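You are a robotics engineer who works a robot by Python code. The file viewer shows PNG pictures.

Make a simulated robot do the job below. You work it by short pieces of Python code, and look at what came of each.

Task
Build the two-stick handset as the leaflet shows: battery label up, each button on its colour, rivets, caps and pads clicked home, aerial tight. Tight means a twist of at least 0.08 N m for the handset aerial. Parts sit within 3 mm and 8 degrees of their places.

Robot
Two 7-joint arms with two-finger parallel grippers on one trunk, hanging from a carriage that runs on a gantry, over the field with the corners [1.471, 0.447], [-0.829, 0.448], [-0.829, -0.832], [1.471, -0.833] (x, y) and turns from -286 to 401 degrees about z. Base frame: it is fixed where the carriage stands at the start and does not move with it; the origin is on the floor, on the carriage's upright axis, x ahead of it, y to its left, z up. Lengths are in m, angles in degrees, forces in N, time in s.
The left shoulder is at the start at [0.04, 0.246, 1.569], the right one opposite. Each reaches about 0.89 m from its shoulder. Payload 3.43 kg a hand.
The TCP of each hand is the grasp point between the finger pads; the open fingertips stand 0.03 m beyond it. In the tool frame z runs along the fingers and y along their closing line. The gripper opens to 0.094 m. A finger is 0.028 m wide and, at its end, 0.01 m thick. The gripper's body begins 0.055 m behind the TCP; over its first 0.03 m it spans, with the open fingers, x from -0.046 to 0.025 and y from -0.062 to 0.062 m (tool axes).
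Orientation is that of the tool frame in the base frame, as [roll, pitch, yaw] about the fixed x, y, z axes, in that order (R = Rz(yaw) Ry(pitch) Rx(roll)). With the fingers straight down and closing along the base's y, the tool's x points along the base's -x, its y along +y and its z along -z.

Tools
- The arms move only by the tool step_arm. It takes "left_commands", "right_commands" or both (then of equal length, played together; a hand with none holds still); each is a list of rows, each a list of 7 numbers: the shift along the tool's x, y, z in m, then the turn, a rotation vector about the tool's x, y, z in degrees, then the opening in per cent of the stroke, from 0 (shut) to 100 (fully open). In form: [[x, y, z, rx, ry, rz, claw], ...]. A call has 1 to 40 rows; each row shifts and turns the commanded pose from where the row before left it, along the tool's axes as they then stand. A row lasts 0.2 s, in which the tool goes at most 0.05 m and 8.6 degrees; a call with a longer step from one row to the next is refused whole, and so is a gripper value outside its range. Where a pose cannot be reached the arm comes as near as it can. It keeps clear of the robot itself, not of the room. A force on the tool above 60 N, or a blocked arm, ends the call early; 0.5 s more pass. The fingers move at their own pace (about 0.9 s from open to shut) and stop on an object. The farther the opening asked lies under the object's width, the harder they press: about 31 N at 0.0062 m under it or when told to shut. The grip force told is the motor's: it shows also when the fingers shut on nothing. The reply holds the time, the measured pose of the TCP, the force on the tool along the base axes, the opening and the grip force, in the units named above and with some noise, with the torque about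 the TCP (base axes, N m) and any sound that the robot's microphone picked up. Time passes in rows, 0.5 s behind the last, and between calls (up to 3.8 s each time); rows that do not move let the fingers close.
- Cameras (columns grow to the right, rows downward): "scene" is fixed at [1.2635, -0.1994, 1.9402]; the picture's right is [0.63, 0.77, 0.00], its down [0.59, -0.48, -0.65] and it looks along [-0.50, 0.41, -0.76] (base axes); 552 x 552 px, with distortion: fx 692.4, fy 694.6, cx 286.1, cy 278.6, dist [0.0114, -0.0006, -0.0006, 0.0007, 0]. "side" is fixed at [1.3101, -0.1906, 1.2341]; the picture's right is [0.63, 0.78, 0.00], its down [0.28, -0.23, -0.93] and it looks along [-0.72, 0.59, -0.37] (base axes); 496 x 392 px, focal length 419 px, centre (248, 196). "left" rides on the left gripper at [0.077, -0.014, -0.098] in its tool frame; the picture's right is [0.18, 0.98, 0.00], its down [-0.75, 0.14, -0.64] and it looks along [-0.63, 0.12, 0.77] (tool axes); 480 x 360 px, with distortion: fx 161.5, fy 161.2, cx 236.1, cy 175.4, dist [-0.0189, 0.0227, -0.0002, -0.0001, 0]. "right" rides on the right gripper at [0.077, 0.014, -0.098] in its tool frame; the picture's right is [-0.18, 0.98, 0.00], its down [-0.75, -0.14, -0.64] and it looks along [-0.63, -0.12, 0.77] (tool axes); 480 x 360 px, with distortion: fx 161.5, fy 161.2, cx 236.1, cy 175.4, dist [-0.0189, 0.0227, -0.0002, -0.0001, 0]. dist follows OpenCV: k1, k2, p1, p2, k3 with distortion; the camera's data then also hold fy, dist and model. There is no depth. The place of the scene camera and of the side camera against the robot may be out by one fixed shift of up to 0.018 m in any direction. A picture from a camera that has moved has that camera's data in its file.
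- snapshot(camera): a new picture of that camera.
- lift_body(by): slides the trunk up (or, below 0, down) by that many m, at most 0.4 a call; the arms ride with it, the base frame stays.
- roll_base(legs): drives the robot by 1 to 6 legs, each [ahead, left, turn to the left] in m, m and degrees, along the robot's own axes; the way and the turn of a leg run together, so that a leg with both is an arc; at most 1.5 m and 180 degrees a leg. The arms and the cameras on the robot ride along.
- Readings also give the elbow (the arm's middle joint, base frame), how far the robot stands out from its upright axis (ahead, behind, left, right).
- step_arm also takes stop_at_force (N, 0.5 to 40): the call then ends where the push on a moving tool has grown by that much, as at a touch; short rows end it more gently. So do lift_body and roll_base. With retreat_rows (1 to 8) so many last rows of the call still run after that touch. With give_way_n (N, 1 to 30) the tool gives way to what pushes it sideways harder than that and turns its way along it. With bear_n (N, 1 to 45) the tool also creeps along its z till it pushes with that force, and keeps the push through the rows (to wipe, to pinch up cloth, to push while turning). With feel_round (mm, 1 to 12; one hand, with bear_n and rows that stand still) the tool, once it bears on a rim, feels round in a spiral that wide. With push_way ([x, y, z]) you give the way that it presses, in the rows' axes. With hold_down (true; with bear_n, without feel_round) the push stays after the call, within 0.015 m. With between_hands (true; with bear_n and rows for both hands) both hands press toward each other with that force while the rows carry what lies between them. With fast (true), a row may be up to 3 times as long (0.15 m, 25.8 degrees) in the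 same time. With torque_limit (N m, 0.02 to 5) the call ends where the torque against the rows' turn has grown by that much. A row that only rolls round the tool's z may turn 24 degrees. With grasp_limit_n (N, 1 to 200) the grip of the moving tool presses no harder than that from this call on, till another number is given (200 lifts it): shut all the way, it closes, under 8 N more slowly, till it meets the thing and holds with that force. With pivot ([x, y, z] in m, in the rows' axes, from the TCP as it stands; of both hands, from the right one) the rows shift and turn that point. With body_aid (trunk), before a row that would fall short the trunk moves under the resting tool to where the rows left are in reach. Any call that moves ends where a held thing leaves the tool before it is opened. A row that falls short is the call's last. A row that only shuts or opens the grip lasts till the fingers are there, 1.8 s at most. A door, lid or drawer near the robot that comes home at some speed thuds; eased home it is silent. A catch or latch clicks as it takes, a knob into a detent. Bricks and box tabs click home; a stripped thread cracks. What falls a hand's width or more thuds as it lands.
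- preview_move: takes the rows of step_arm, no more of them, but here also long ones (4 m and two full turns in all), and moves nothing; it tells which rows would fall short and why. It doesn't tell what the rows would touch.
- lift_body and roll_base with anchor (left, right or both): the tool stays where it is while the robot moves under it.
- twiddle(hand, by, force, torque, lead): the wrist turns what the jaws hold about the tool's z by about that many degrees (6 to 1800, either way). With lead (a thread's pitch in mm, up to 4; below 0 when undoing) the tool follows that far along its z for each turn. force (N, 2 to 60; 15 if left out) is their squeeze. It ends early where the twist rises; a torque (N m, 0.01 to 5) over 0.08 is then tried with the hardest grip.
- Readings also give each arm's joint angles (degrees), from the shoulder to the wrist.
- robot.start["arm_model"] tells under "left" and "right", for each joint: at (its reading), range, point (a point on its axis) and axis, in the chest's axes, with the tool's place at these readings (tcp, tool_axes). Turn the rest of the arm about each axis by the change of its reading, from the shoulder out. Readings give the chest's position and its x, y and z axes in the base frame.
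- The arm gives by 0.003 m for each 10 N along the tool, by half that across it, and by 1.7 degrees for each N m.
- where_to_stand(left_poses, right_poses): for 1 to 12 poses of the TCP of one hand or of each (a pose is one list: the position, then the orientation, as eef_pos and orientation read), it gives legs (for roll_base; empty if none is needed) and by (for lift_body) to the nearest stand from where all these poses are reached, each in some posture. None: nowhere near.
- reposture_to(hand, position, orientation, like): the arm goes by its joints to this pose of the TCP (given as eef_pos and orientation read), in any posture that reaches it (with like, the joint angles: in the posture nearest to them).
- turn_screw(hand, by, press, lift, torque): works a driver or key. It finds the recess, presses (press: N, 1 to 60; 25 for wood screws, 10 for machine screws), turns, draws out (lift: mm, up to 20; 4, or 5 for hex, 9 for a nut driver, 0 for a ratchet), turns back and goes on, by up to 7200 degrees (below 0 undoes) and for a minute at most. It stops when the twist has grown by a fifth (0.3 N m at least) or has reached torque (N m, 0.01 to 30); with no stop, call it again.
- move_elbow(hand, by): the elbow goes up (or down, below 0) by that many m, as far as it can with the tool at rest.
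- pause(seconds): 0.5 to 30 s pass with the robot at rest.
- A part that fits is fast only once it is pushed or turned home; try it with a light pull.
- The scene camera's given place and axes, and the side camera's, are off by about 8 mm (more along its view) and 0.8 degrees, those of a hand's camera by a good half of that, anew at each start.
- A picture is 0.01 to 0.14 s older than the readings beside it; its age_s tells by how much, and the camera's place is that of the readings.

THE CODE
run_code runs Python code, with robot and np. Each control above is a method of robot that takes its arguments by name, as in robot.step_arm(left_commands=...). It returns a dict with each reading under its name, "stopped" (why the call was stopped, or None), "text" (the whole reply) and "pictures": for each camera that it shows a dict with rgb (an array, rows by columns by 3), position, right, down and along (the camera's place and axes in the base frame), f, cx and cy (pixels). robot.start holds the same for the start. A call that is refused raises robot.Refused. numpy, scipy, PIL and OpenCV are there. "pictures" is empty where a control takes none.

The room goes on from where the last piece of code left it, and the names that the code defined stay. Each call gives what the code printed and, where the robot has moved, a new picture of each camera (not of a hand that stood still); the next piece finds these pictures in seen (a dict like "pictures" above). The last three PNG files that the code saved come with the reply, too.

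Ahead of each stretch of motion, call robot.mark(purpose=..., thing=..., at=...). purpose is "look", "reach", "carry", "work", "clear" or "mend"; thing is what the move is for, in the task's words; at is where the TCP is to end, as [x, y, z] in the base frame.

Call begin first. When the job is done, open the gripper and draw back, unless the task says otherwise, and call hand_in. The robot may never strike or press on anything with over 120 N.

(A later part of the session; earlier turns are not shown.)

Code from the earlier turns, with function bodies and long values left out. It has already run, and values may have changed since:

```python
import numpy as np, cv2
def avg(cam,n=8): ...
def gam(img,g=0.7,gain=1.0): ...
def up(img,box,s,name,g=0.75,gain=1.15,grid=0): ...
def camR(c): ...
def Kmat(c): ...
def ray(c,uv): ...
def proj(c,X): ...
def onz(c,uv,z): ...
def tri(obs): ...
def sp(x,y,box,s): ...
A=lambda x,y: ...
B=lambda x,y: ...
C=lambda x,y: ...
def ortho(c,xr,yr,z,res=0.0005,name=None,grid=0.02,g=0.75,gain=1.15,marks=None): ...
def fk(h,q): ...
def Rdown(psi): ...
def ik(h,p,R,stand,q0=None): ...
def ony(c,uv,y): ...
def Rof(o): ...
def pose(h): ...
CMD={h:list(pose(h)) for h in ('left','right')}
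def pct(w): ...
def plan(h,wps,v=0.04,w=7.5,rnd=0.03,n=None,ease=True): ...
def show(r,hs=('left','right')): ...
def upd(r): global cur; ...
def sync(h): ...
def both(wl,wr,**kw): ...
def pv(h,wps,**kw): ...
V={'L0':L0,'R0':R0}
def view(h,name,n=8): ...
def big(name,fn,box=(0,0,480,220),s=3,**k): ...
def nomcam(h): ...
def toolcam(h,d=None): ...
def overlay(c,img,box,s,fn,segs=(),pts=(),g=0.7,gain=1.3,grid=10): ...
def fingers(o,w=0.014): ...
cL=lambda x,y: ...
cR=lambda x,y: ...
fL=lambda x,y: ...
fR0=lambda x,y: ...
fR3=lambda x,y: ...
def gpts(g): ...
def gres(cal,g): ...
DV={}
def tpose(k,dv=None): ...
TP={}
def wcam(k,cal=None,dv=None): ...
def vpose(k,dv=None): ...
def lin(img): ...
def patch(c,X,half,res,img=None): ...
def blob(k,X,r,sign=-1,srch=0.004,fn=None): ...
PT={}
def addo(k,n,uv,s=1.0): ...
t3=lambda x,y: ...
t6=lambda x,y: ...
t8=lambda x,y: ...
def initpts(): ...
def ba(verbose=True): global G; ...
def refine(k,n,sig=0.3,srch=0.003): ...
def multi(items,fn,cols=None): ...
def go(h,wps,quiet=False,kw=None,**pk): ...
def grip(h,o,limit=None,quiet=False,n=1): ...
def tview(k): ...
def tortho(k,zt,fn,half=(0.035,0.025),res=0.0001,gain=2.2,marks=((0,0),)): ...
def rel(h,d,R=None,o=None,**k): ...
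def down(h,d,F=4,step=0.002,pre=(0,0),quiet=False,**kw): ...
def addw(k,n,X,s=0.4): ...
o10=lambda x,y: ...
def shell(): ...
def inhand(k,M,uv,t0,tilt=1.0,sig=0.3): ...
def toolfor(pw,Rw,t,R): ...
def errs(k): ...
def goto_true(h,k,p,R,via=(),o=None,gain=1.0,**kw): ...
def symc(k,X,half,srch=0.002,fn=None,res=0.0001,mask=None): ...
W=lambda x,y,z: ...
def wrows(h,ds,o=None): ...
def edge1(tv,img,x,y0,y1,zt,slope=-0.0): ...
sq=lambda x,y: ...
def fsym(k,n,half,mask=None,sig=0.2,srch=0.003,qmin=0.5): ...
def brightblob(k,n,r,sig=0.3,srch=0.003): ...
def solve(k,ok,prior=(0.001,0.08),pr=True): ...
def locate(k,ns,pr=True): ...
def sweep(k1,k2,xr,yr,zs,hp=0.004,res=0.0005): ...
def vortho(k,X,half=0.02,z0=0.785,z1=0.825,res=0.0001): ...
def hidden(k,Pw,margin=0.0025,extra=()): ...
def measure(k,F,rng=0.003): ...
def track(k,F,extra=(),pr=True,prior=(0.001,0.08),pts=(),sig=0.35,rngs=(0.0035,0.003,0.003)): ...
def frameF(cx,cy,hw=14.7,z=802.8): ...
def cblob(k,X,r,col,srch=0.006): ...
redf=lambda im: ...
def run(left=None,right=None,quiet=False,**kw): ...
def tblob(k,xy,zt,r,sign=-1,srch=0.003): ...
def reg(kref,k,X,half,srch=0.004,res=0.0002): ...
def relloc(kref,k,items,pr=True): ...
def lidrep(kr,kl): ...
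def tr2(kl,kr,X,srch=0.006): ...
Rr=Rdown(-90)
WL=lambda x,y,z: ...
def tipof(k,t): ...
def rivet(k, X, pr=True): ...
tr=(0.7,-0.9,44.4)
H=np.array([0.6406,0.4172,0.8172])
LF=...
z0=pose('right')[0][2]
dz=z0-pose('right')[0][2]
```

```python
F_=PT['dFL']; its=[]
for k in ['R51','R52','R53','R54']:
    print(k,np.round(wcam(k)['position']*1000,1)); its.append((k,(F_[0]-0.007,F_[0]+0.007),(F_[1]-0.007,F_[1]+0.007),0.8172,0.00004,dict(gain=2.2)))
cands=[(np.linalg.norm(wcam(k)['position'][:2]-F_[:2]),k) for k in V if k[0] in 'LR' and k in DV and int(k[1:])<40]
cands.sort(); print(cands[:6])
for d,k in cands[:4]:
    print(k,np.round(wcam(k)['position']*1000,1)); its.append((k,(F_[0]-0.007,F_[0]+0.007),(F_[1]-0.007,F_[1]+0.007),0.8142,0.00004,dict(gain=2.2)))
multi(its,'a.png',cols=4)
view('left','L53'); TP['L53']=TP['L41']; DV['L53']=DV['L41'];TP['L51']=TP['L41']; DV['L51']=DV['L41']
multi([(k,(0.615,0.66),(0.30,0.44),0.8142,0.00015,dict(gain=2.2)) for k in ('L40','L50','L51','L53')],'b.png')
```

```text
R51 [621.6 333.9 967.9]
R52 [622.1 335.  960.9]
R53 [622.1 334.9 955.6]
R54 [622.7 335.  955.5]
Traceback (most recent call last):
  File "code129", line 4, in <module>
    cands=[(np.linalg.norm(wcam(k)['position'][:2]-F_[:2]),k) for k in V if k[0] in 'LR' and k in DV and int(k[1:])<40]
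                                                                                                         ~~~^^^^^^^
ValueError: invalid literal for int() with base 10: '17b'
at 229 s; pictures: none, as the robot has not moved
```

```python
keys=list(V); old=keys[:keys.index('R26')]
cands=sorted((round(float(np.linalg.norm(wcam(k)['position'][:2]-F_[:2])),3),k) for k in old if k[0] in 'LR' and k in DV); print(cands[:8])
its=its[:4]
for d,k in cands[:4]:
    print(k,np.round(wcam(k)['position']*1000,1)); its.append((k,(F_[0]-0.007,F_[0]+0.007),(F_[1]-0.007,F_[1]+0.007),0.8142,0.00004,dict(gain=2.2)))
multi(its,'a.png',cols=4)
view('left','L53'); TP['L53']=TP['L41']; DV['L53']=DV['L41'];TP['L51']=TP['L41']; DV['L51']=DV['L41']
multi([(k,(0.615,0.66),(0.30,0.44),0.8142,0.00015,dict(gain=2.2)) for k in ('L40','L50','L51','L53')],'b.png')
```

```text
[(0.033, 'L35'), (0.034, 'L32'), (0.034, 'L33'), (0.035, 'L34'), (0.041, 'L22'), (0.042, 'L21'), (0.042, 'L23'), (0.044, 'L18')]
L35 [674.5 318.2 926.4]
L32 [675.5 317.1 936.7]
L33 [675.  317.9 929.9]
L34 [675.8 317.3 930.2]
at 229 s; pictures: a.png, b.png
```

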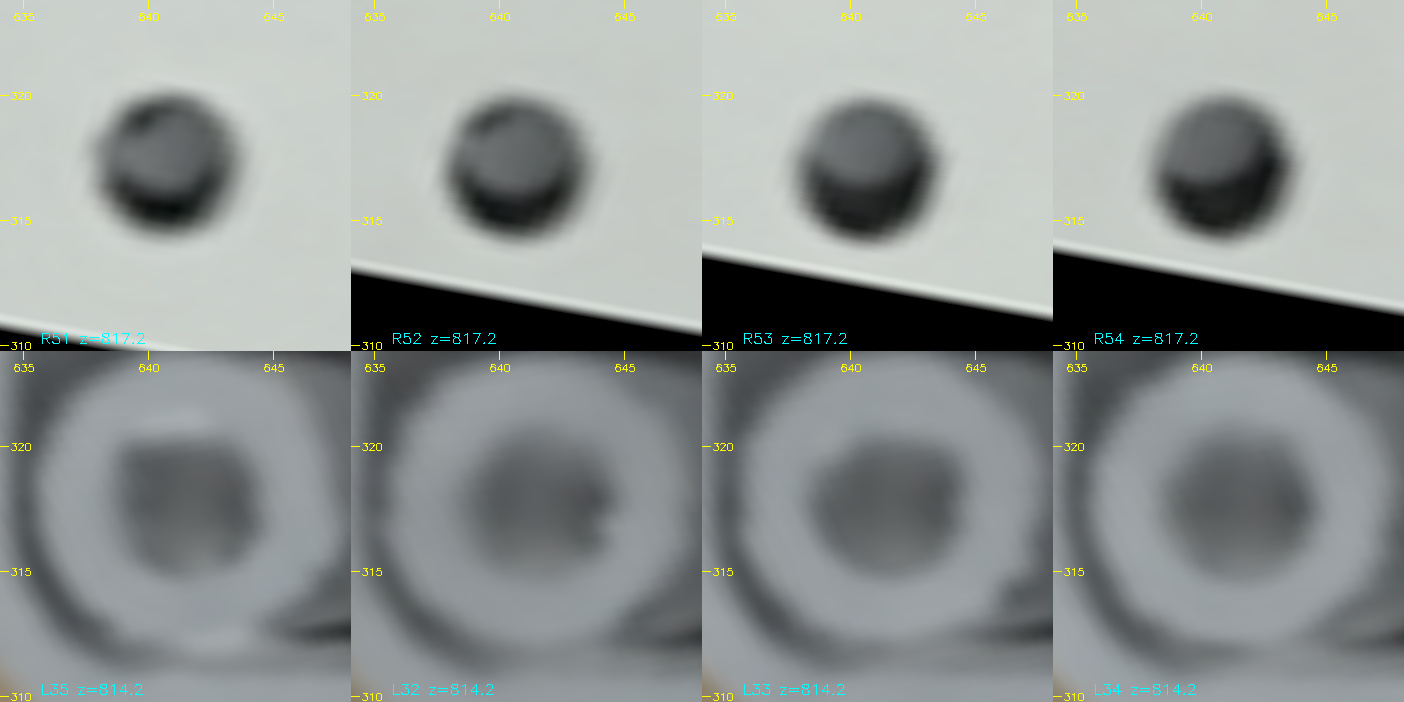

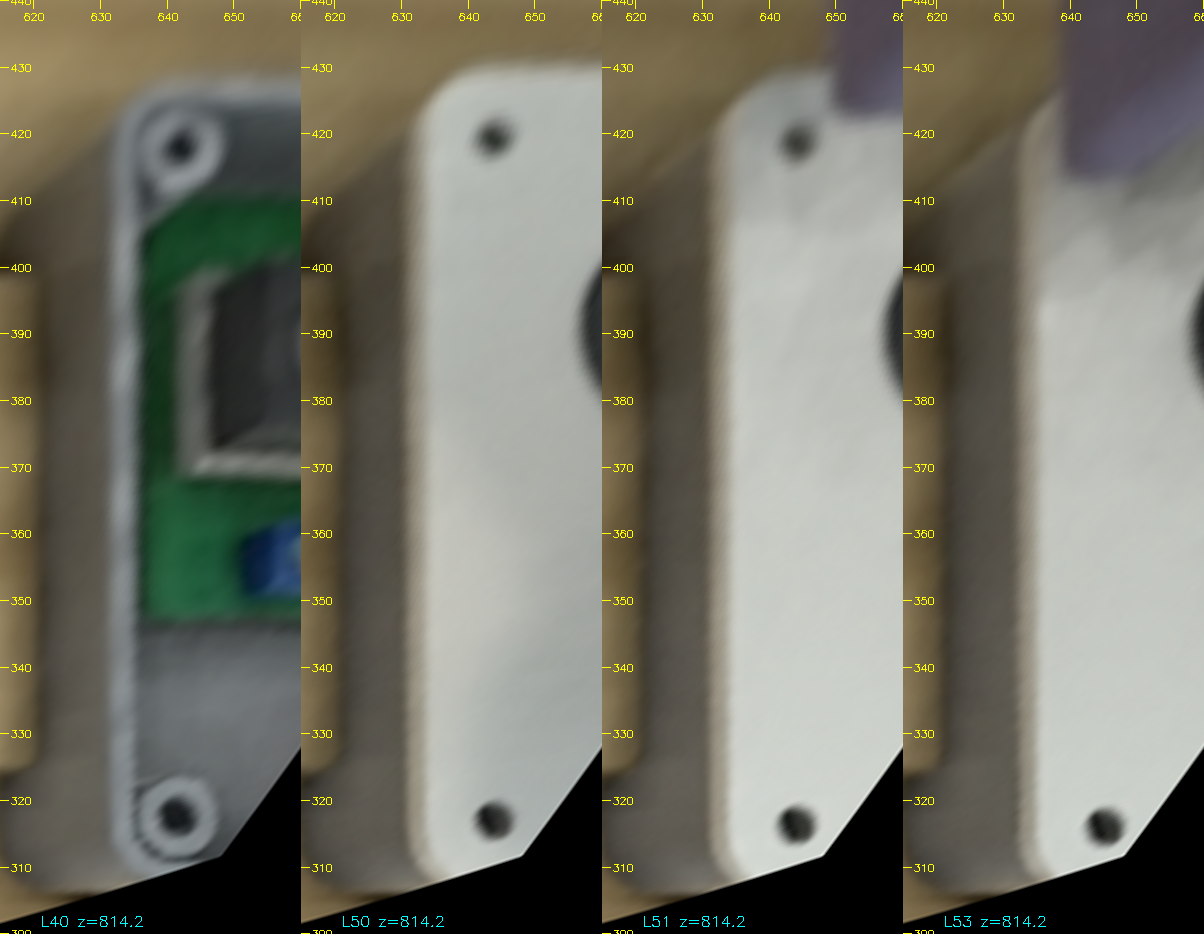

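```python
z0=pose('right')[0][2]
r=run(right=wrows('right',[(-0.0001,0.0005,0.0006),(-0.0002,0.0005,0)]+[(0,0,-0.002)]*5),stop_at_force=6)
dz=z0-pose('right')[0][2]; print('sank',dz)
if dz>0.005:
    r=down('right',0.014,F=26,step=0.002)
view('right','R55'); p2,R2=relloc('R51','R55',LF)
print('tip-hole',np.round((tipof('R55',tr)-H)*1000,2))
multi([(k,(F_[0]-0.007,F_[0]+0.007),(F_[1]-0.007,F_[1]+0.007),0.8172,0.00004,dict(gain=2.2)) for k in ('R54','R55')],'b.png')
tortho('R55',0.0315,'a.png',half=(0.02,0.025),res=0.00008,gain=3)
```

```text
t 230.2 stopped stopped in row 5 (right hand): the force on the tool changed by as much as was asked; the commanded pose now lies on the row's line, as far along as the tool got
right pos [0.6406, 0.419, 0.8573] ori [179.8, -0.1, -90.0] F [0.1, 0.2, 0.0] M [0.0, -0.02, -0.03] open 0.0104 gf 31.4 q [-6.9, 5.8, -40.6, 98.7, -15.4, -89.6, 56.1]
  > right joints allow a turn about the tool's z of: [200.0, -290.0]
  > stopped in row 5 (right hand): the force on the tool changed by as much as was asked; the commanded pose now lies on the row's line, as far along as the tool got
  meas-cmd mm [0. 0. 0.] deg [-0.1  0.2 -0. ]
sank 0.000300000000000078
R55 {'m1': [-0.01, 0.24], 'm2': [0.16, -0.39], 'm3': [-0.4, 0.19], 'm5': [0.34, -0.15], 'm6': [0.1, -0.03], 'm7': [-0.67, 0.08]} dv [ 0.03  0.11 -0.11] [ 0.01  0.04 -0.02]
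  true [640.25 418.97 857.9 ] tip [640.13 418.92 827.9 ] psi -90.05 true-cmd [-0.35 -0.03  0.6 ]
tip-hole [ 0.18  0.8  -3.7 ]
at 230 s; pictures: scene, side, b.png, a.png
```

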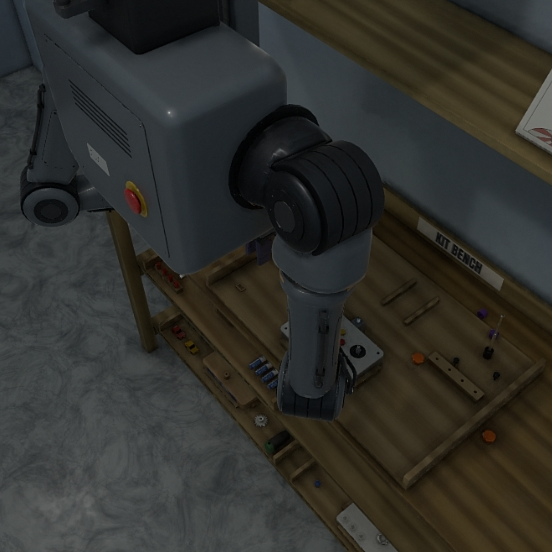

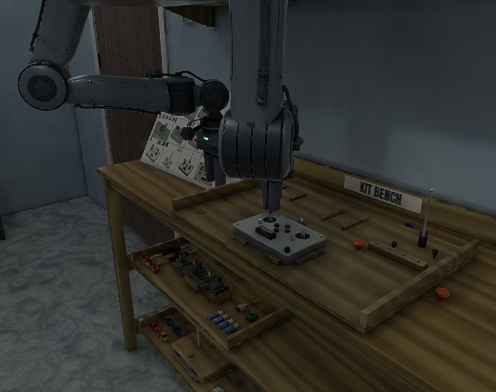

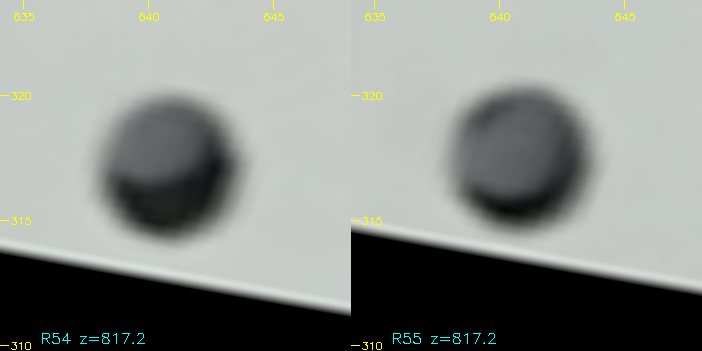

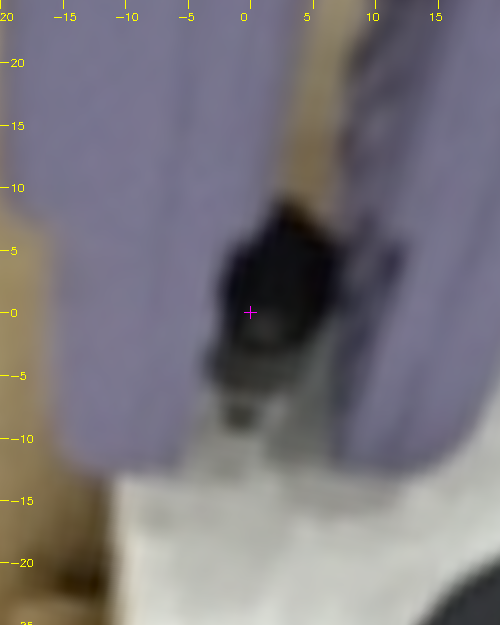

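```python
view('left','L54'); TP['L54']=TP['L41']; DV['L54']=DV['L41']; TP['L52']=TP['L41']; DV['L52']=DV['L41']
FX={'f1':(np.array([0.6255,0.3255,0.7975]),0.005),'f2':(np.array([0.6255,0.408,0.7975]),0.005),'f3':(PT['k1'],0.005),'f4':(PT['k3'],0.005),'f5':(np.array([0.8548,0.4747,0.805]),0.015),'f6':(np.array([0.53,0.545,0.795]),0.008),'f7':(np.array([0.69,0.535,0.797]),0.008)}
multi([('R51',(0.5,0.9),(0.29,0.6),0.7975,0.0004,dict(marks=[v[0] for v in FX.values()]))],'a.png')
multi([(k,(0.70,0.745),(0.415,0.46),0.8142,0.0001) for k in ('R51','R55')],'b.png')
for k in ['L50','L51','L52','L53','L54']:
    out=[]
    for nm,X,h in (('FL',PT['dFL'],0.005),('ring',WL(-62,15,817.2),0.007),('stick',W(-52.3,22.2,832),0.0025),('shellcorner',W(-88,-55,791),0.006),('jig',W(-98,-40,797),0.005)):
        Y,q=reg('L50',k,X,h); out.append((nm,None if Y is None else np.round((Y-X)[:2]*1000,2).tolist(),round(q,2)))
    print(k,out)
```

```text
L50 [('FL', [0.0, 0.07], 0.87), ('ring', [-0.0, -0.25], 0.98), ('stick', [-0.03, 0.16], 0.81), ('shellcorner', [-0.56, 1.05], 0.91), ('jig', [0.01, -0.16], 0.97)]
L51 [('FL', [0.0, -0.35], 0.86), ('ring', [0.47, -0.97], 0.98), ('stick', [2.25, -2.29], 0.77), ('shellcorner', [-0.81, 1.16], 0.89), ('jig', [0.0, -0.42], 0.97)]
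L52 [('FL', [0.02, -0.23], 0.87), ('ring', [0.42, -0.87], 0.98), ('stick', [1.94, -1.77], 0.81), ('shellcorner', [-0.73, 1.1], 0.91), ('jig', [0.03, -0.17], 0.97)]
L53 [('FL', [0.91, -0.53], 0.77), ('ring', [1.6, -1.42], 0.97), ('stick', [2.4, -2.62], 0.75), ('shellcorner', [-0.55, 1.2], 0.91), ('jig', [0.18, -0.25], 0.97)]
L54 [('FL', [0.65, -0.22], 0.83), ('ring', [1.57, -1.41], 0.97), ('stick', [1.99, -3.25], 0.64), ('shellcorner', [-0.79, 1.01], 0.89), ('jig', [0.13, -0.48], 0.97)]
at 230 s; pictures: a.png, b.png
```

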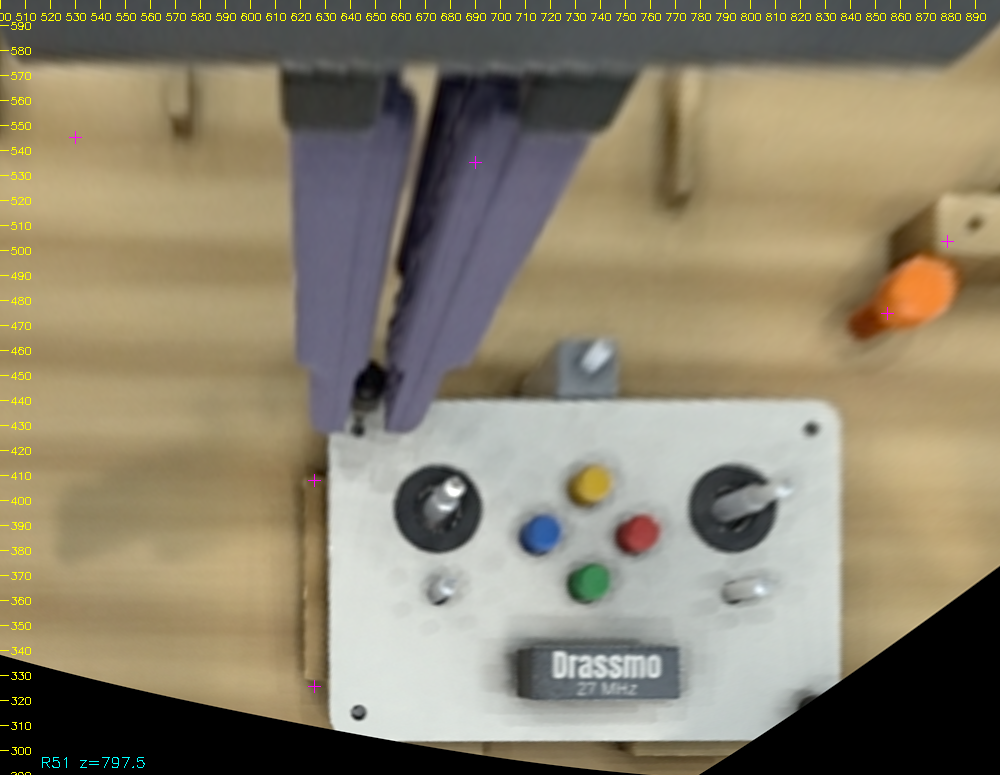

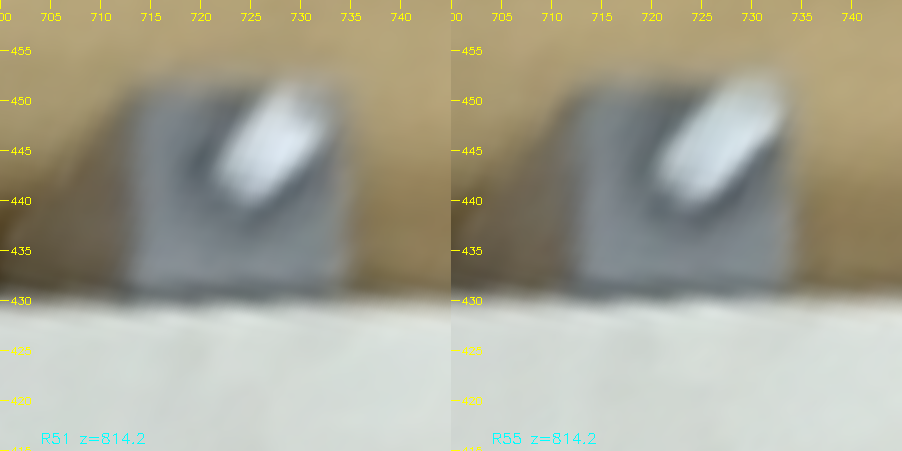

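```python
z0=pose('right')[0][2]
r=run(right=wrows('right',[(-0.0003,0.0005,0.0008),(-0.0004,0.0006,0)]+[(0,0,-0.002)]*5),stop_at_force=7)
dz=z0-pose('right')[0][2]; print('sank',dz)
if dz>0.005:
    r=down('right',0.014,F=26,step=0.002)
view('right','R56'); p2,R2=relloc('R51','R56',LF)
print('tip-hole',np.round((tipof('R56',tr)-H)*1000,2))
view('left','L55'); TP['L55']=TP['L41']; DV['L55']=DV['L41']
print(reg('L50','L55',WL(-62,15,817.2),0.007)[0]-WL(-62,15,817.2))
multi([(k,(F_[0]-0.007,F_[0]+0.007),(F_[1]-0.007,F_[1]+0.007),0.8172,0.00004,dict(gain=2.2)) for k in ('R55','R56')],'b.png')
tortho('R56',0.0315,'a.png',half=(0.02,0.025),res=0.00008,gain=3)
```

```text
t 232.4 stopped stopped in row 7 (right hand): the force on the tool changed by as much as was asked; the commanded pose now lies on the row's line, as far along as the tool got
right pos [0.6404, 0.4191, 0.8508] ori [179.8, -0.1, -90.0] F [0.3, 0.2, -2.0] M [0.0, -0.05, -0.03] open 0.0104 gf 31.2 q [-6.4, 5.9, -40.9, 97.2, -15.1, -88.3, 56.2]
  > right joints allow a turn about the tool's z of: [210.0, -290.0]
  > heard: snap
  > stopped in row 7 (right hand): the force on the tool changed by as much as was asked; the commanded pose now lies on the row's line, as far along as the tool got
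  meas-cmd mm [0. 0. 0.] deg [-0.1  0.2 -0. ]
sank 0.00649999999999995
t 234.3 stopped stopped in row 7 (right hand): the force on the tool changed by as much as was asked; the commanded pose now lies on the row's line, as far along as the tool got
right pos [0.6402, 0.4195, 0.8504] ori [179.9, -0.2, -90.0] F [1.9, -1.7, 0.7] M [-0.02, -0.06, 0.0] open 0.0104 gf 30.2 q [-6.3, 5.8, -41.0, 97.0, -14.9, -88.4, 56.1]
  > right joints allow a turn about the tool's z of: [210.0, -360.0]
  > stopped in row 7 (right hand): the force on the tool changed by as much as was asked; the commanded pose now lies on the row's line, as far along as the tool got
  meas-cmd mm [0. 0. 0.] deg [-0.2  0.1 -0. ]
R56 {'m1': [0.18, 0.83], 'm2': [0.21, -0.51], 'm3': [-0.48, 0.48], 'm5': [0.19, -0.3], 'm6': [-0.12, -0.25], 'm7': [-0.32, 0.54]} dv [ 0.57  0.39 -0.02] [ 0.01  0.03 -0.03]
  true [640.49 419.4  849.67] tip [640.41 419.29 819.67] psi -90.09 true-cmd [ 0.29 -0.1  -0.73]
tip-hole [  0.46   1.14 -11.93]
[ 0.00045258 -0.0003158   0.        ]
at 234 s; pictures: scene, right, side, b.png, a.png
```

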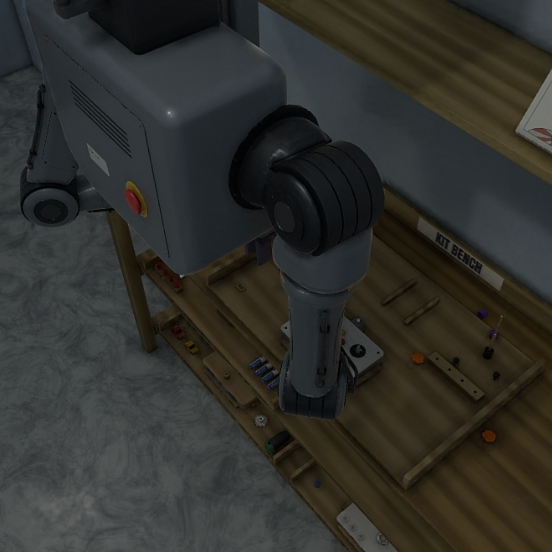

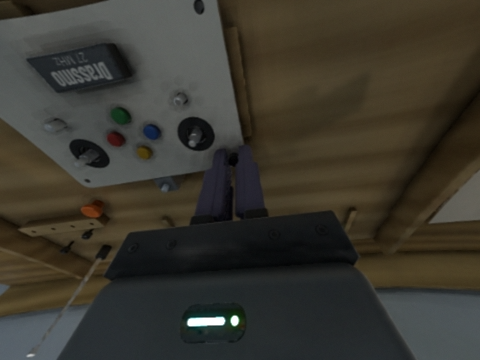

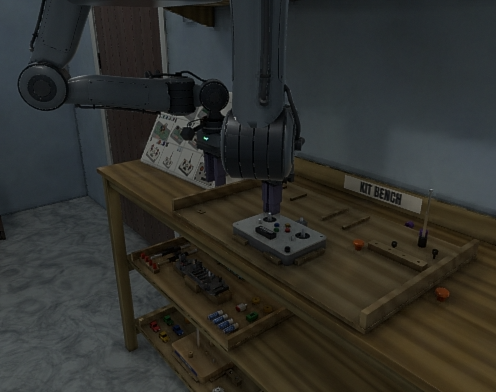

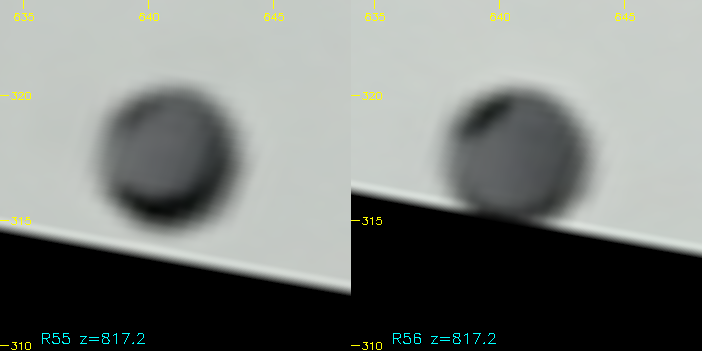

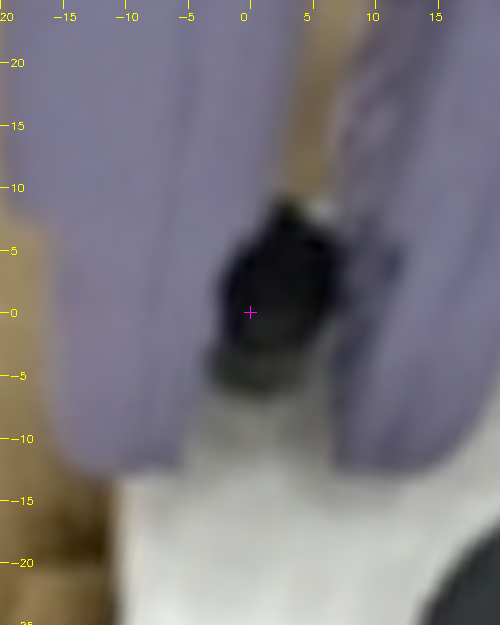

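```python
robot.mark(purpose='clear',thing='rivet',at=[0.64,0.419,0.875])
o=pct(0.02)
r=grip('right',o)
rd=np.array([0.9056,0.5277,0.809])
robot.mark(purpose='reach',thing='rivet',at=[rd[0],rd[1]+0.003,0.855])
p0=CMD['right'][0].copy()
r=go('right',[(p0+[0,0,0.026],Rr,o),(np.array([0.72,0.46,0.882]),Rr,o),(np.r_[rd[:2]+[0,0.003],0.876],Rr,o),(np.r_[rd[:2]+[0,0.003],0.855],Rr,o)])
view('right','R57'); big('R57','a.png')
p,R=locate('R57',['k1','k2','k3','k4'])
cD=avg('side',8); cD['hand']='side'; V['D17']=cD
up(cD['rgb'],(330,150,480,280),7,'c.png',grid=10,gain=1.8)
multi([('R57',(rd[0]-0.02,rd[0]+0.025),(rd[1]-0.03,rd[1]+0.022),z,0.0001,dict(marks=[p+(p[2]-z)*R[:,2]])) for z in (0.809,0.804,0.7905)],'b.png')
```

```text
t 235.0 stopped None
right pos [0.6401, 0.4195, 0.8506] ori [179.9, -0.1, -90.0] F [0.9, 0.3, 0.1] M [-0.03, -0.02, 0.0] open 0.0207 gf 0.0 q [-6.3, 5.9, -41.0, 97.0, -14.9, -88.4, 56.1]
  > right joints allow a turn about the tool's z of: [210.0, -360.0]
  meas-cmd mm [-0.1  0.   0.2] deg [-0.1  0.1 -0. ]
t 237.5 stopped None
right pos [0.9069, 0.5319, 0.8524] ori [179.6, -0.3, -90.0] F [1.2, -0.2, 0.1] M [-0.01, -0.02, -0.03] open 0.0207 gf 0.1 q [-5.1, -0.9, 10.1, 94.2, -25.6, -89.2, 15.2]
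  > right joints allow a turn about the tool's z of: [250.0, -240.0]
  meas-cmd mm [ 1.3  1.2 -2.6] deg [-0.3  0.4 -0. ]
R57 {'k1': [-0.04, -0.01], 'k2': [0.03, 0.09], 'k3': [0.08, 0.01], 'k4': [-0.04, 0.02]} dv [0.   0.91 0.27] [ 0. -0.  0.]
  true [906.6  531.6  852.51] tip [906.4  531.47 822.51] psi -90.04 true-cmd [ 1.    0.9  -2.49]
at 237 s; pictures: scene, right, side, a.png, c.png, b.png
```

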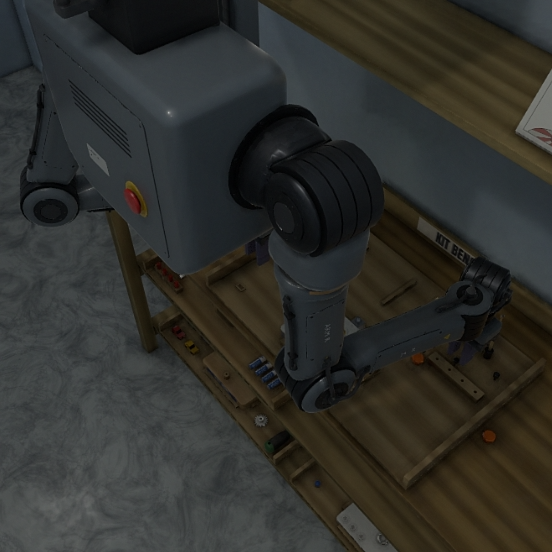

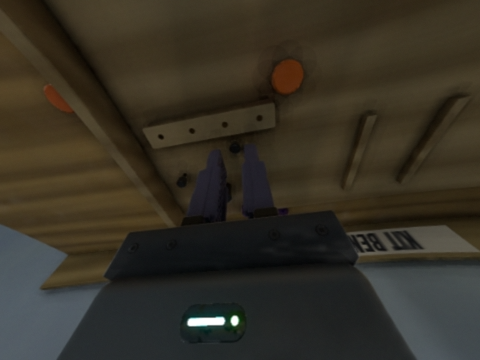

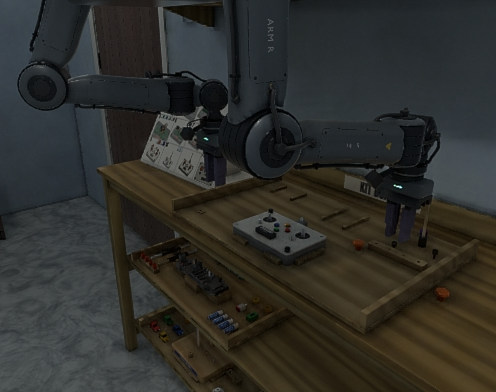

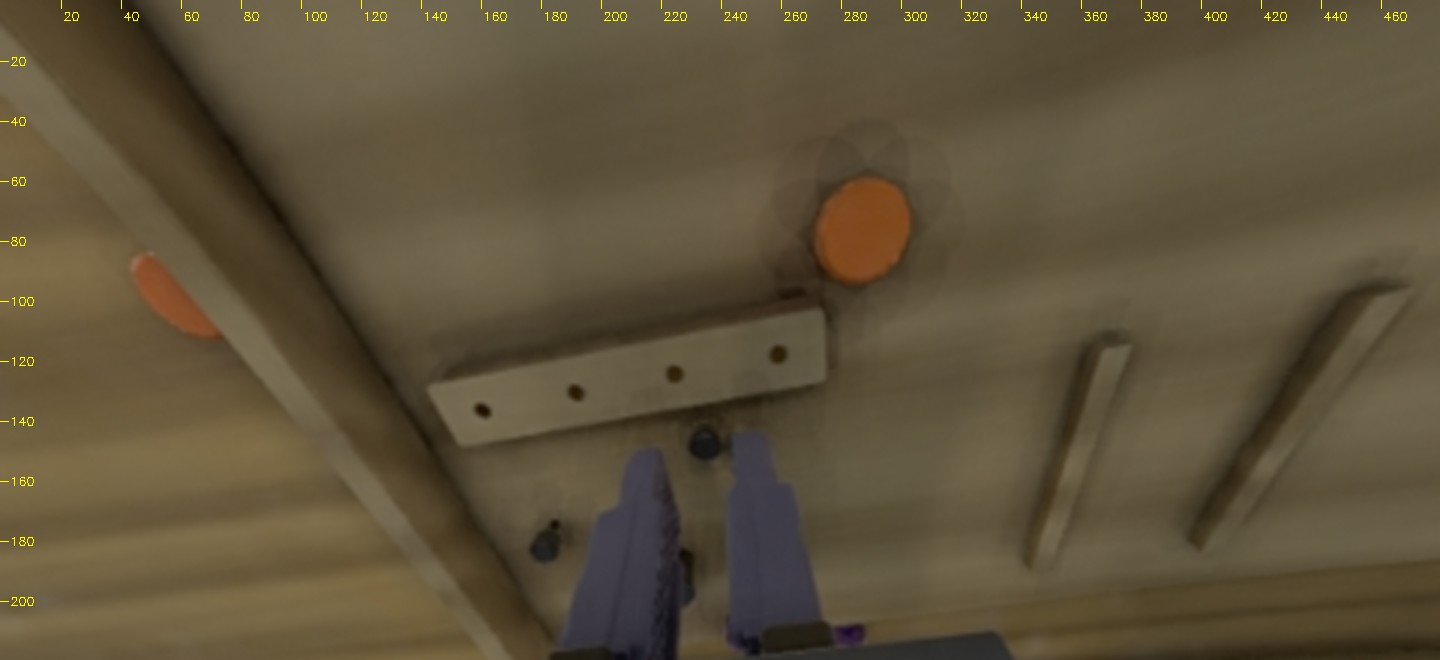

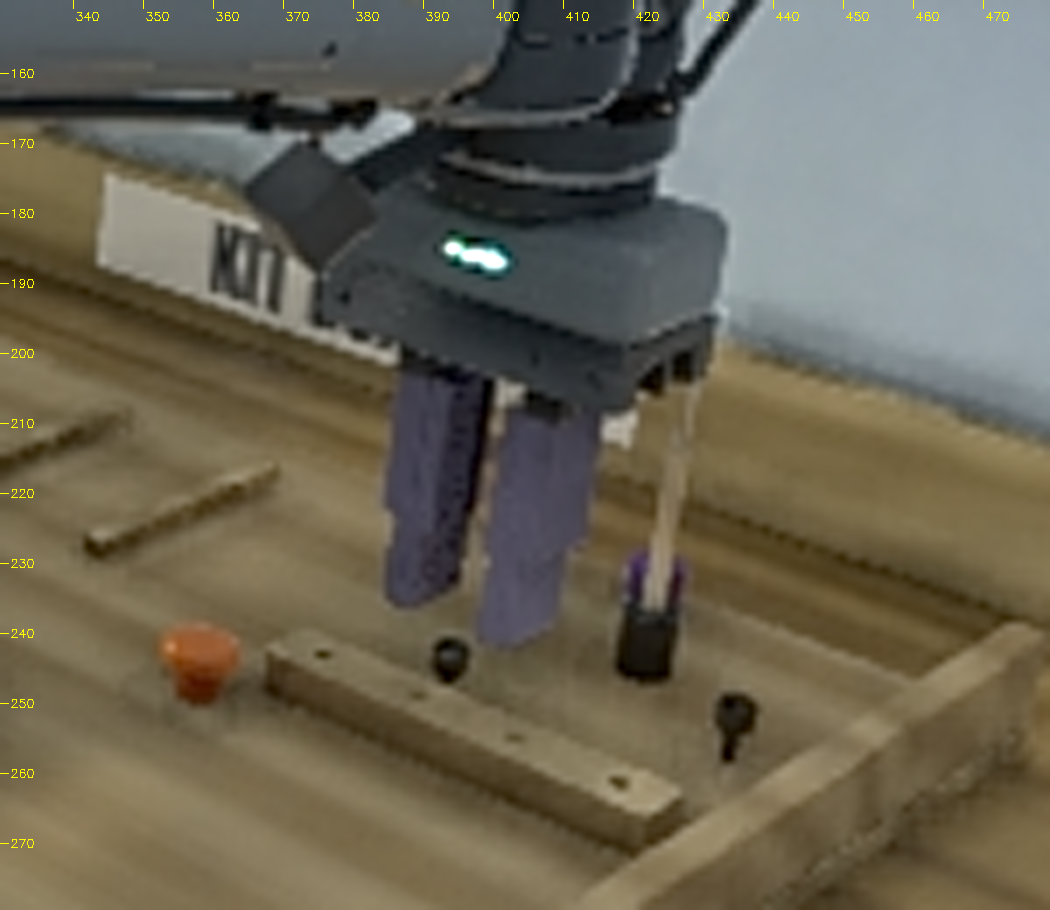

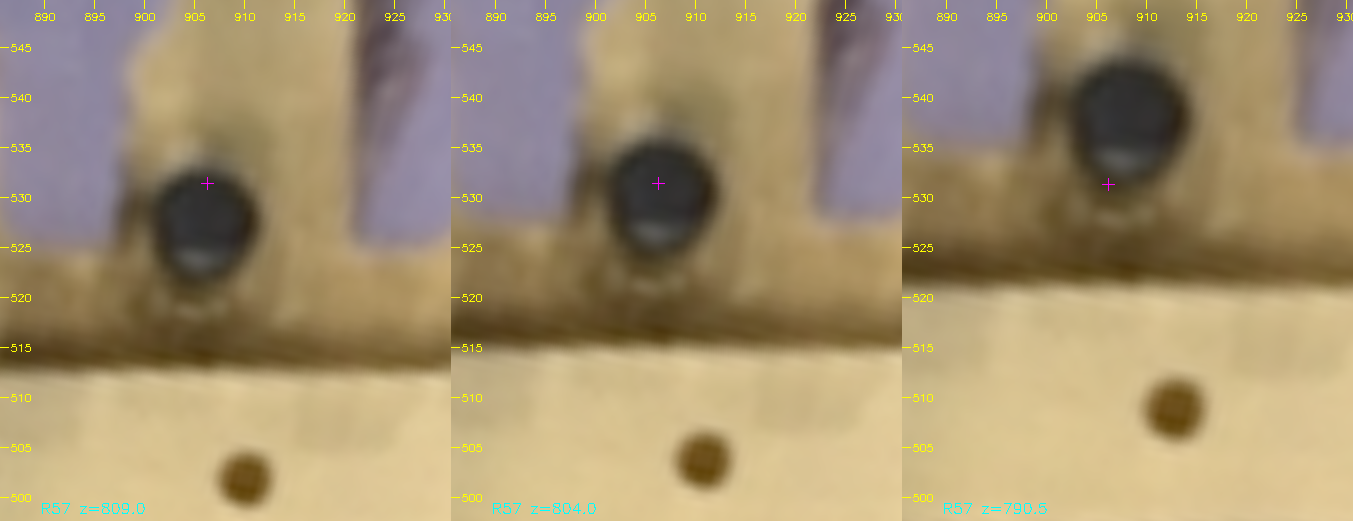

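```python
robot.mark(purpose='reach',thing='rivet',at=[0.906,0.531,0.8345])
r=rel('right',(-0.0002,-0.0004,-0.0180),v=0.05,kw=dict(stop_at_force=6))
view('right','R58'); KK=['k1','k2','k3','k4']; p,R=locate('R58',KK)
multi([('R58',(rd[0]-0.02,rd[0]+0.025),(rd[1]-0.03,rd[1]+0.022),z,0.0001,dict(marks=[p+(p[2]-z)*R[:,2]])) for z in (0.809,0.7905)],'b.png')
```

```text
t 238.6 stopped None
right pos [0.9049, 0.5302, 0.8339] ori [179.7, -0.2, -90.0] F [-0.2, 0.2, 0.0] M [-0.01, -0.01, 0.0] open 0.0207 gf 0.0 q [-5.1, 0.7, 8.3, 91.0, -24.6, -85.9, 16.1]
  > right joints allow a turn about the tool's z of: [210.0, -280.0]
  meas-cmd mm [-0.5 -0.1 -3.1] deg [-0.2  0.3 -0. ]
R58 {'k1': [-0.11, 0.02], 'k2': [0.04, 0.11], 'k3': [0.06, -0.0], 'k4': [-0.05, -0.07]} dv [0.59 0.5  0.11] [ 0. -0. -0.]
  true [905.31 530.73 833.94] tip [905.12 530.63 803.94] psi -90.05 true-cmd [-0.09  0.43 -3.06]
at 239 s; pictures: scene, right, side, b.png
```

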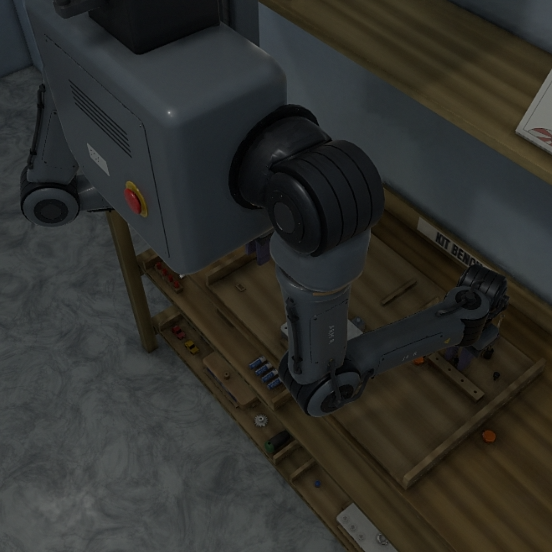

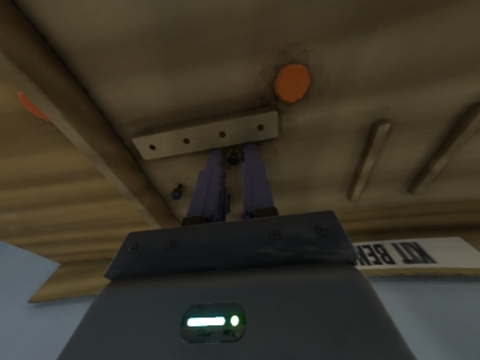

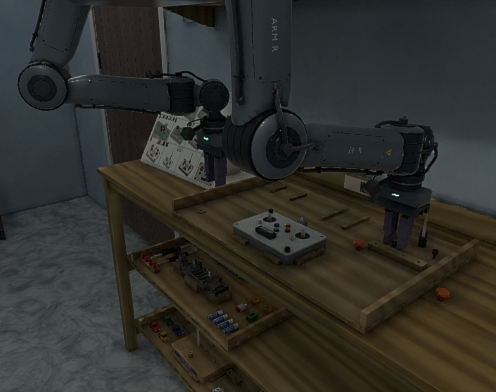

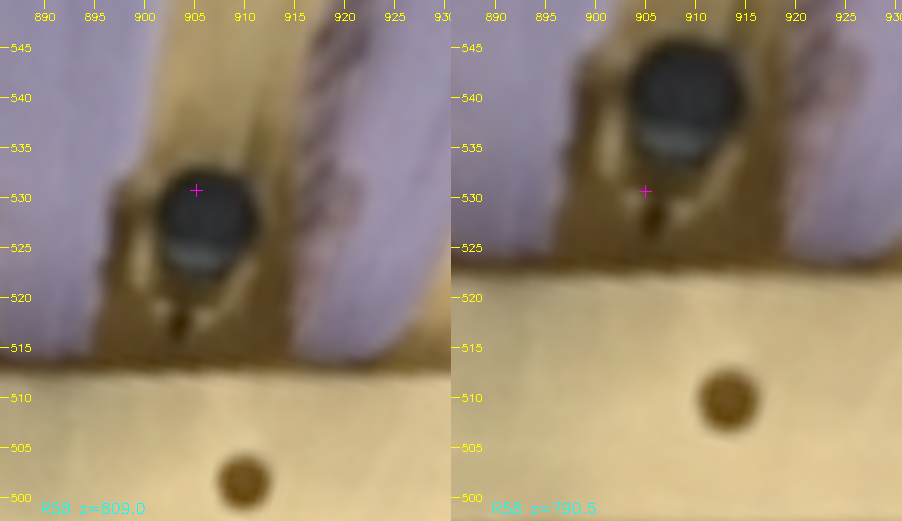

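```python
r=run(right=wrows('right',[(0.0005,0.0,0.0003)])+[[0,0,0,0,0,0,0]])
view('right','R59'); p,R=locate('R59',KK)
zt=(p[2]-0.7905)*1000; print(zt,'foot in hand',np.round((np.array([0.9061,0.5271])-(p+zt/1000*R[:,2])[:2])*1000,2))
tortho('R59',zt/1000,'a.png',half=(0.015,0.02),res=0.00006,gain=3)
H=PT['dFL']; p0=CMD['right'][0].copy(); Ht=H[:2]+[0,0.0035]
assert 0.009<r['right_opening']<0.012
robot.mark(purpose='carry',thing='rivet',at=[Ht[0],Ht[1],0.85])
r=go('right',[(p0+[0,0,0.035],Rr,0),(np.array([0.85,0.485,0.89]),Rr,0),(np.r_[Ht+[0.025,0.02],0.89],Rr,0),(np.r_[Ht,0.884],Rr,0),(np.r_[Ht,0.871],Rr,0)])
view('right','R60'); view('left','L56'); big('R60','b.png'); big('L56','c.png',box=(0,0,140,180),s=5)
```

```text
t 239.5 stopped None
right pos [0.905, 0.5301, 0.834] ori [179.7, -0.2, -90.0] F [-0.2, -0.6, 1.0] M [-0.02, -0.03, 0.0] open 0.0108 gf 31.5 q [-5.1, 0.7, 8.3, 91.1, -24.6, -85.9, 16.1]
  > right joints allow a turn about the tool's z of: [210.0, -280.0]
  meas-cmd mm [-0.9 -0.2 -3.3] deg [-0.2  0.3 -0. ]
R59 {'k1': [-0.11, -0.06], 'k2': [0.08, 0.2], 'k3': [0.05, 0.02], 'k4': [-0.07, -0.08]} dv [0.51 0.48 0.21] [ 0. -0. -0.]
  true [905.32 530.62 834.15] tip [905.14 530.52 804.15] psi -90.04 true-cmd [-0.58  0.32 -3.15]
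43.646348773808356 foot in hand [ 1.05 -3.38]
t 242.2 stopped None
right pos [0.6403, 0.3203, 0.8684] ori [179.7, -0.2, -90.1] F [-0.3, 0.1, 0.5] M [0.03, -0.02, -0.03] open 0.0108 gf 30.7 q [-12.0, 15.5, -52.1, 109.4, -17.5, -89.7, 71.1]
  > right joints allow a turn about the tool's z of: [170.0, -290.0]
  meas-cmd mm [-0.8 -0.  -2.6] deg [-0.2  0.3 -0.1]
at 242 s; pictures: scene, right, side, a.png, b.png, c.png
```

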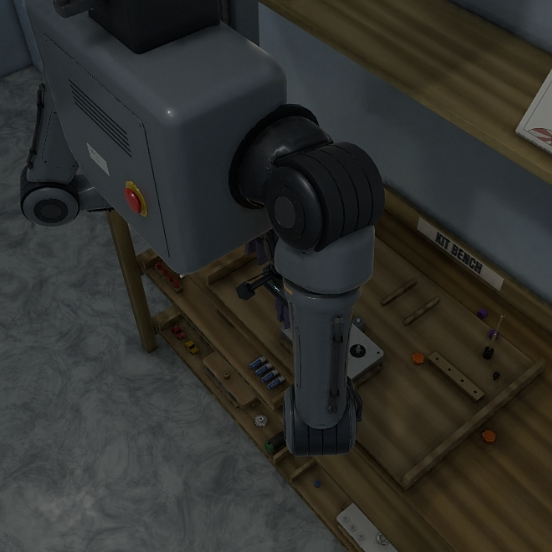

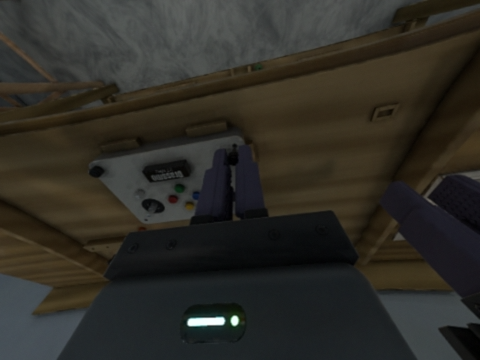

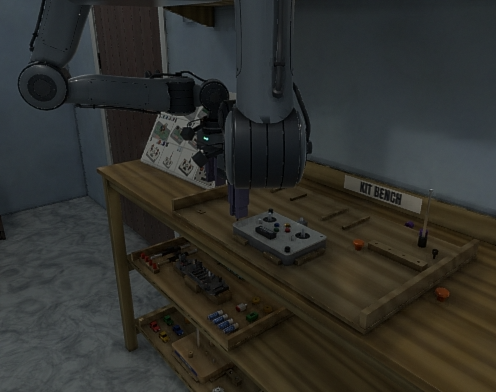

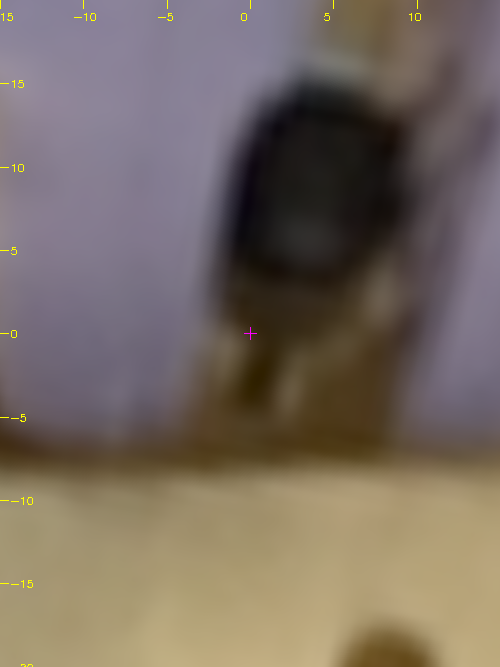

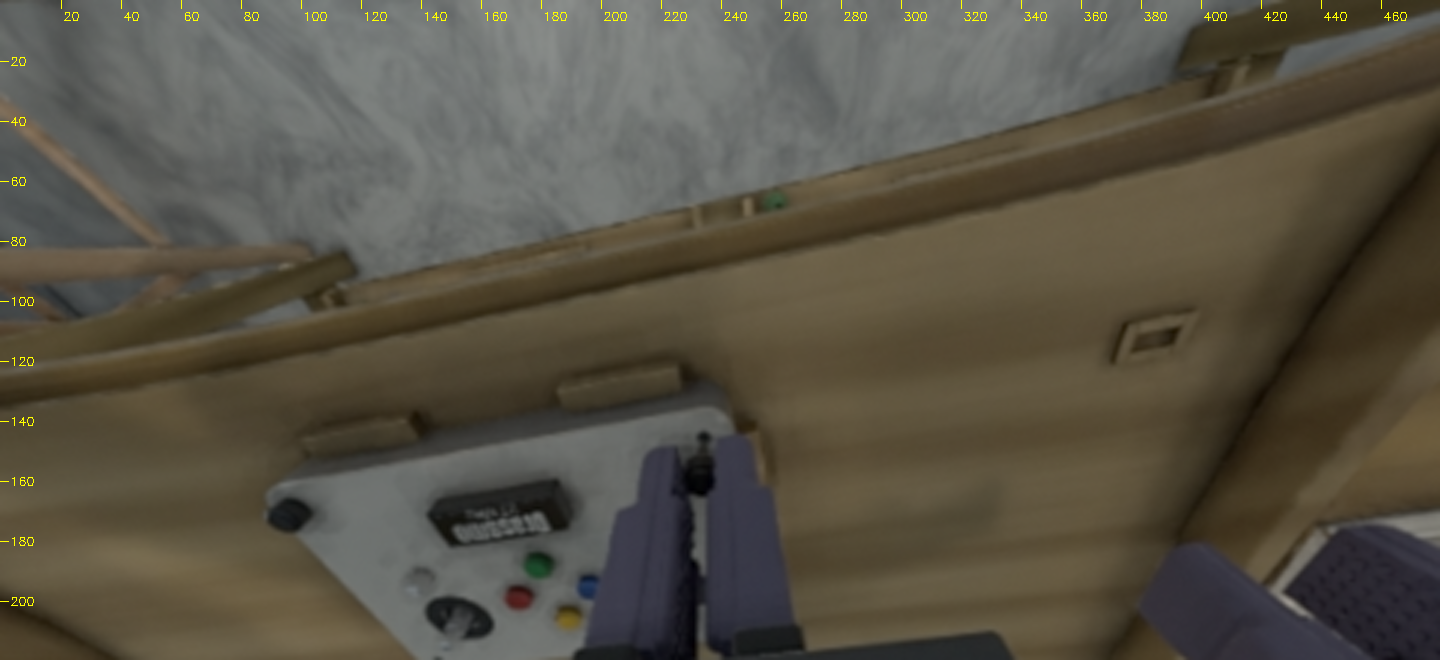

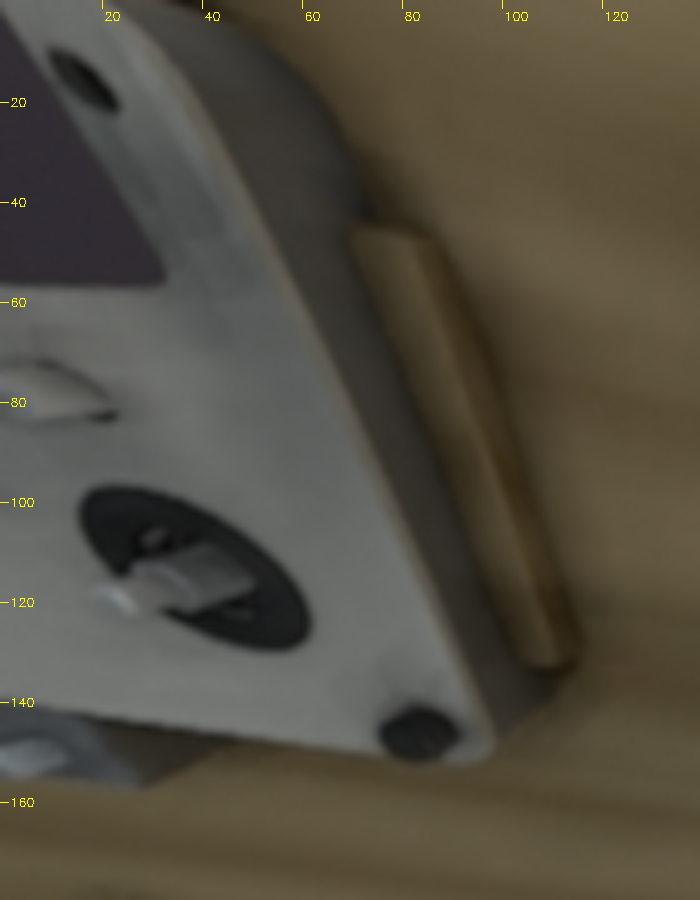

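```python
tr=(0.3,-3.4,43.65)
LF2={'m1':(WL(-20,-35,827),0.007),'m2':(WL(20,-35,827),0.007),'m3':(WL(62,15,817.2),0.008)}
DV['R60']=np.zeros(6); ok=[]
for n,(X,half) in LF2.items():
    PT[n]=X; Y,q=reg('R39','R60',X,half); print(n,None if Y is None else np.round((Y-X)*1000,2),q)
    if q>0.6: addw('R60',n,Y,0.4); ok.append(n)
refine('R60','dFL',0.3); p,R=solve('R60',ok+['dFL'])
T=tipof('R60',tr); print('tip-hole',np.round((T-H)*1000,2))
multi([('R60',(H[0]-0.012,H[0]+0.012),(H[1]-0.012,H[1]+0.016),z,0.00006,dict(marks=[H if z<0.818 else T])) for z in (0.8172,float(T[2]))],'b.png')
```

```text
m1 [0.91 0.32 0.  ] 0.7644070386886597
m2 [1.43 0.15 0.  ] 0.8542683124542236
m3 None 0
R60 {'m1': [0.23, -0.07], 'm2': [0.33, 0.04], 'dFL': [-0.38, 0.01]} dv [ 0.3   0.81 -1.61] [0.   0.   0.02]
  true [640.79 320.81 867.89] tip [640.61 320.72 837.89] psi -90.1 true-cmd [-0.31  0.49 -3.11]
tip-hole [-0.27  0.47  7.05]
at 242 s; pictures: b.png
```

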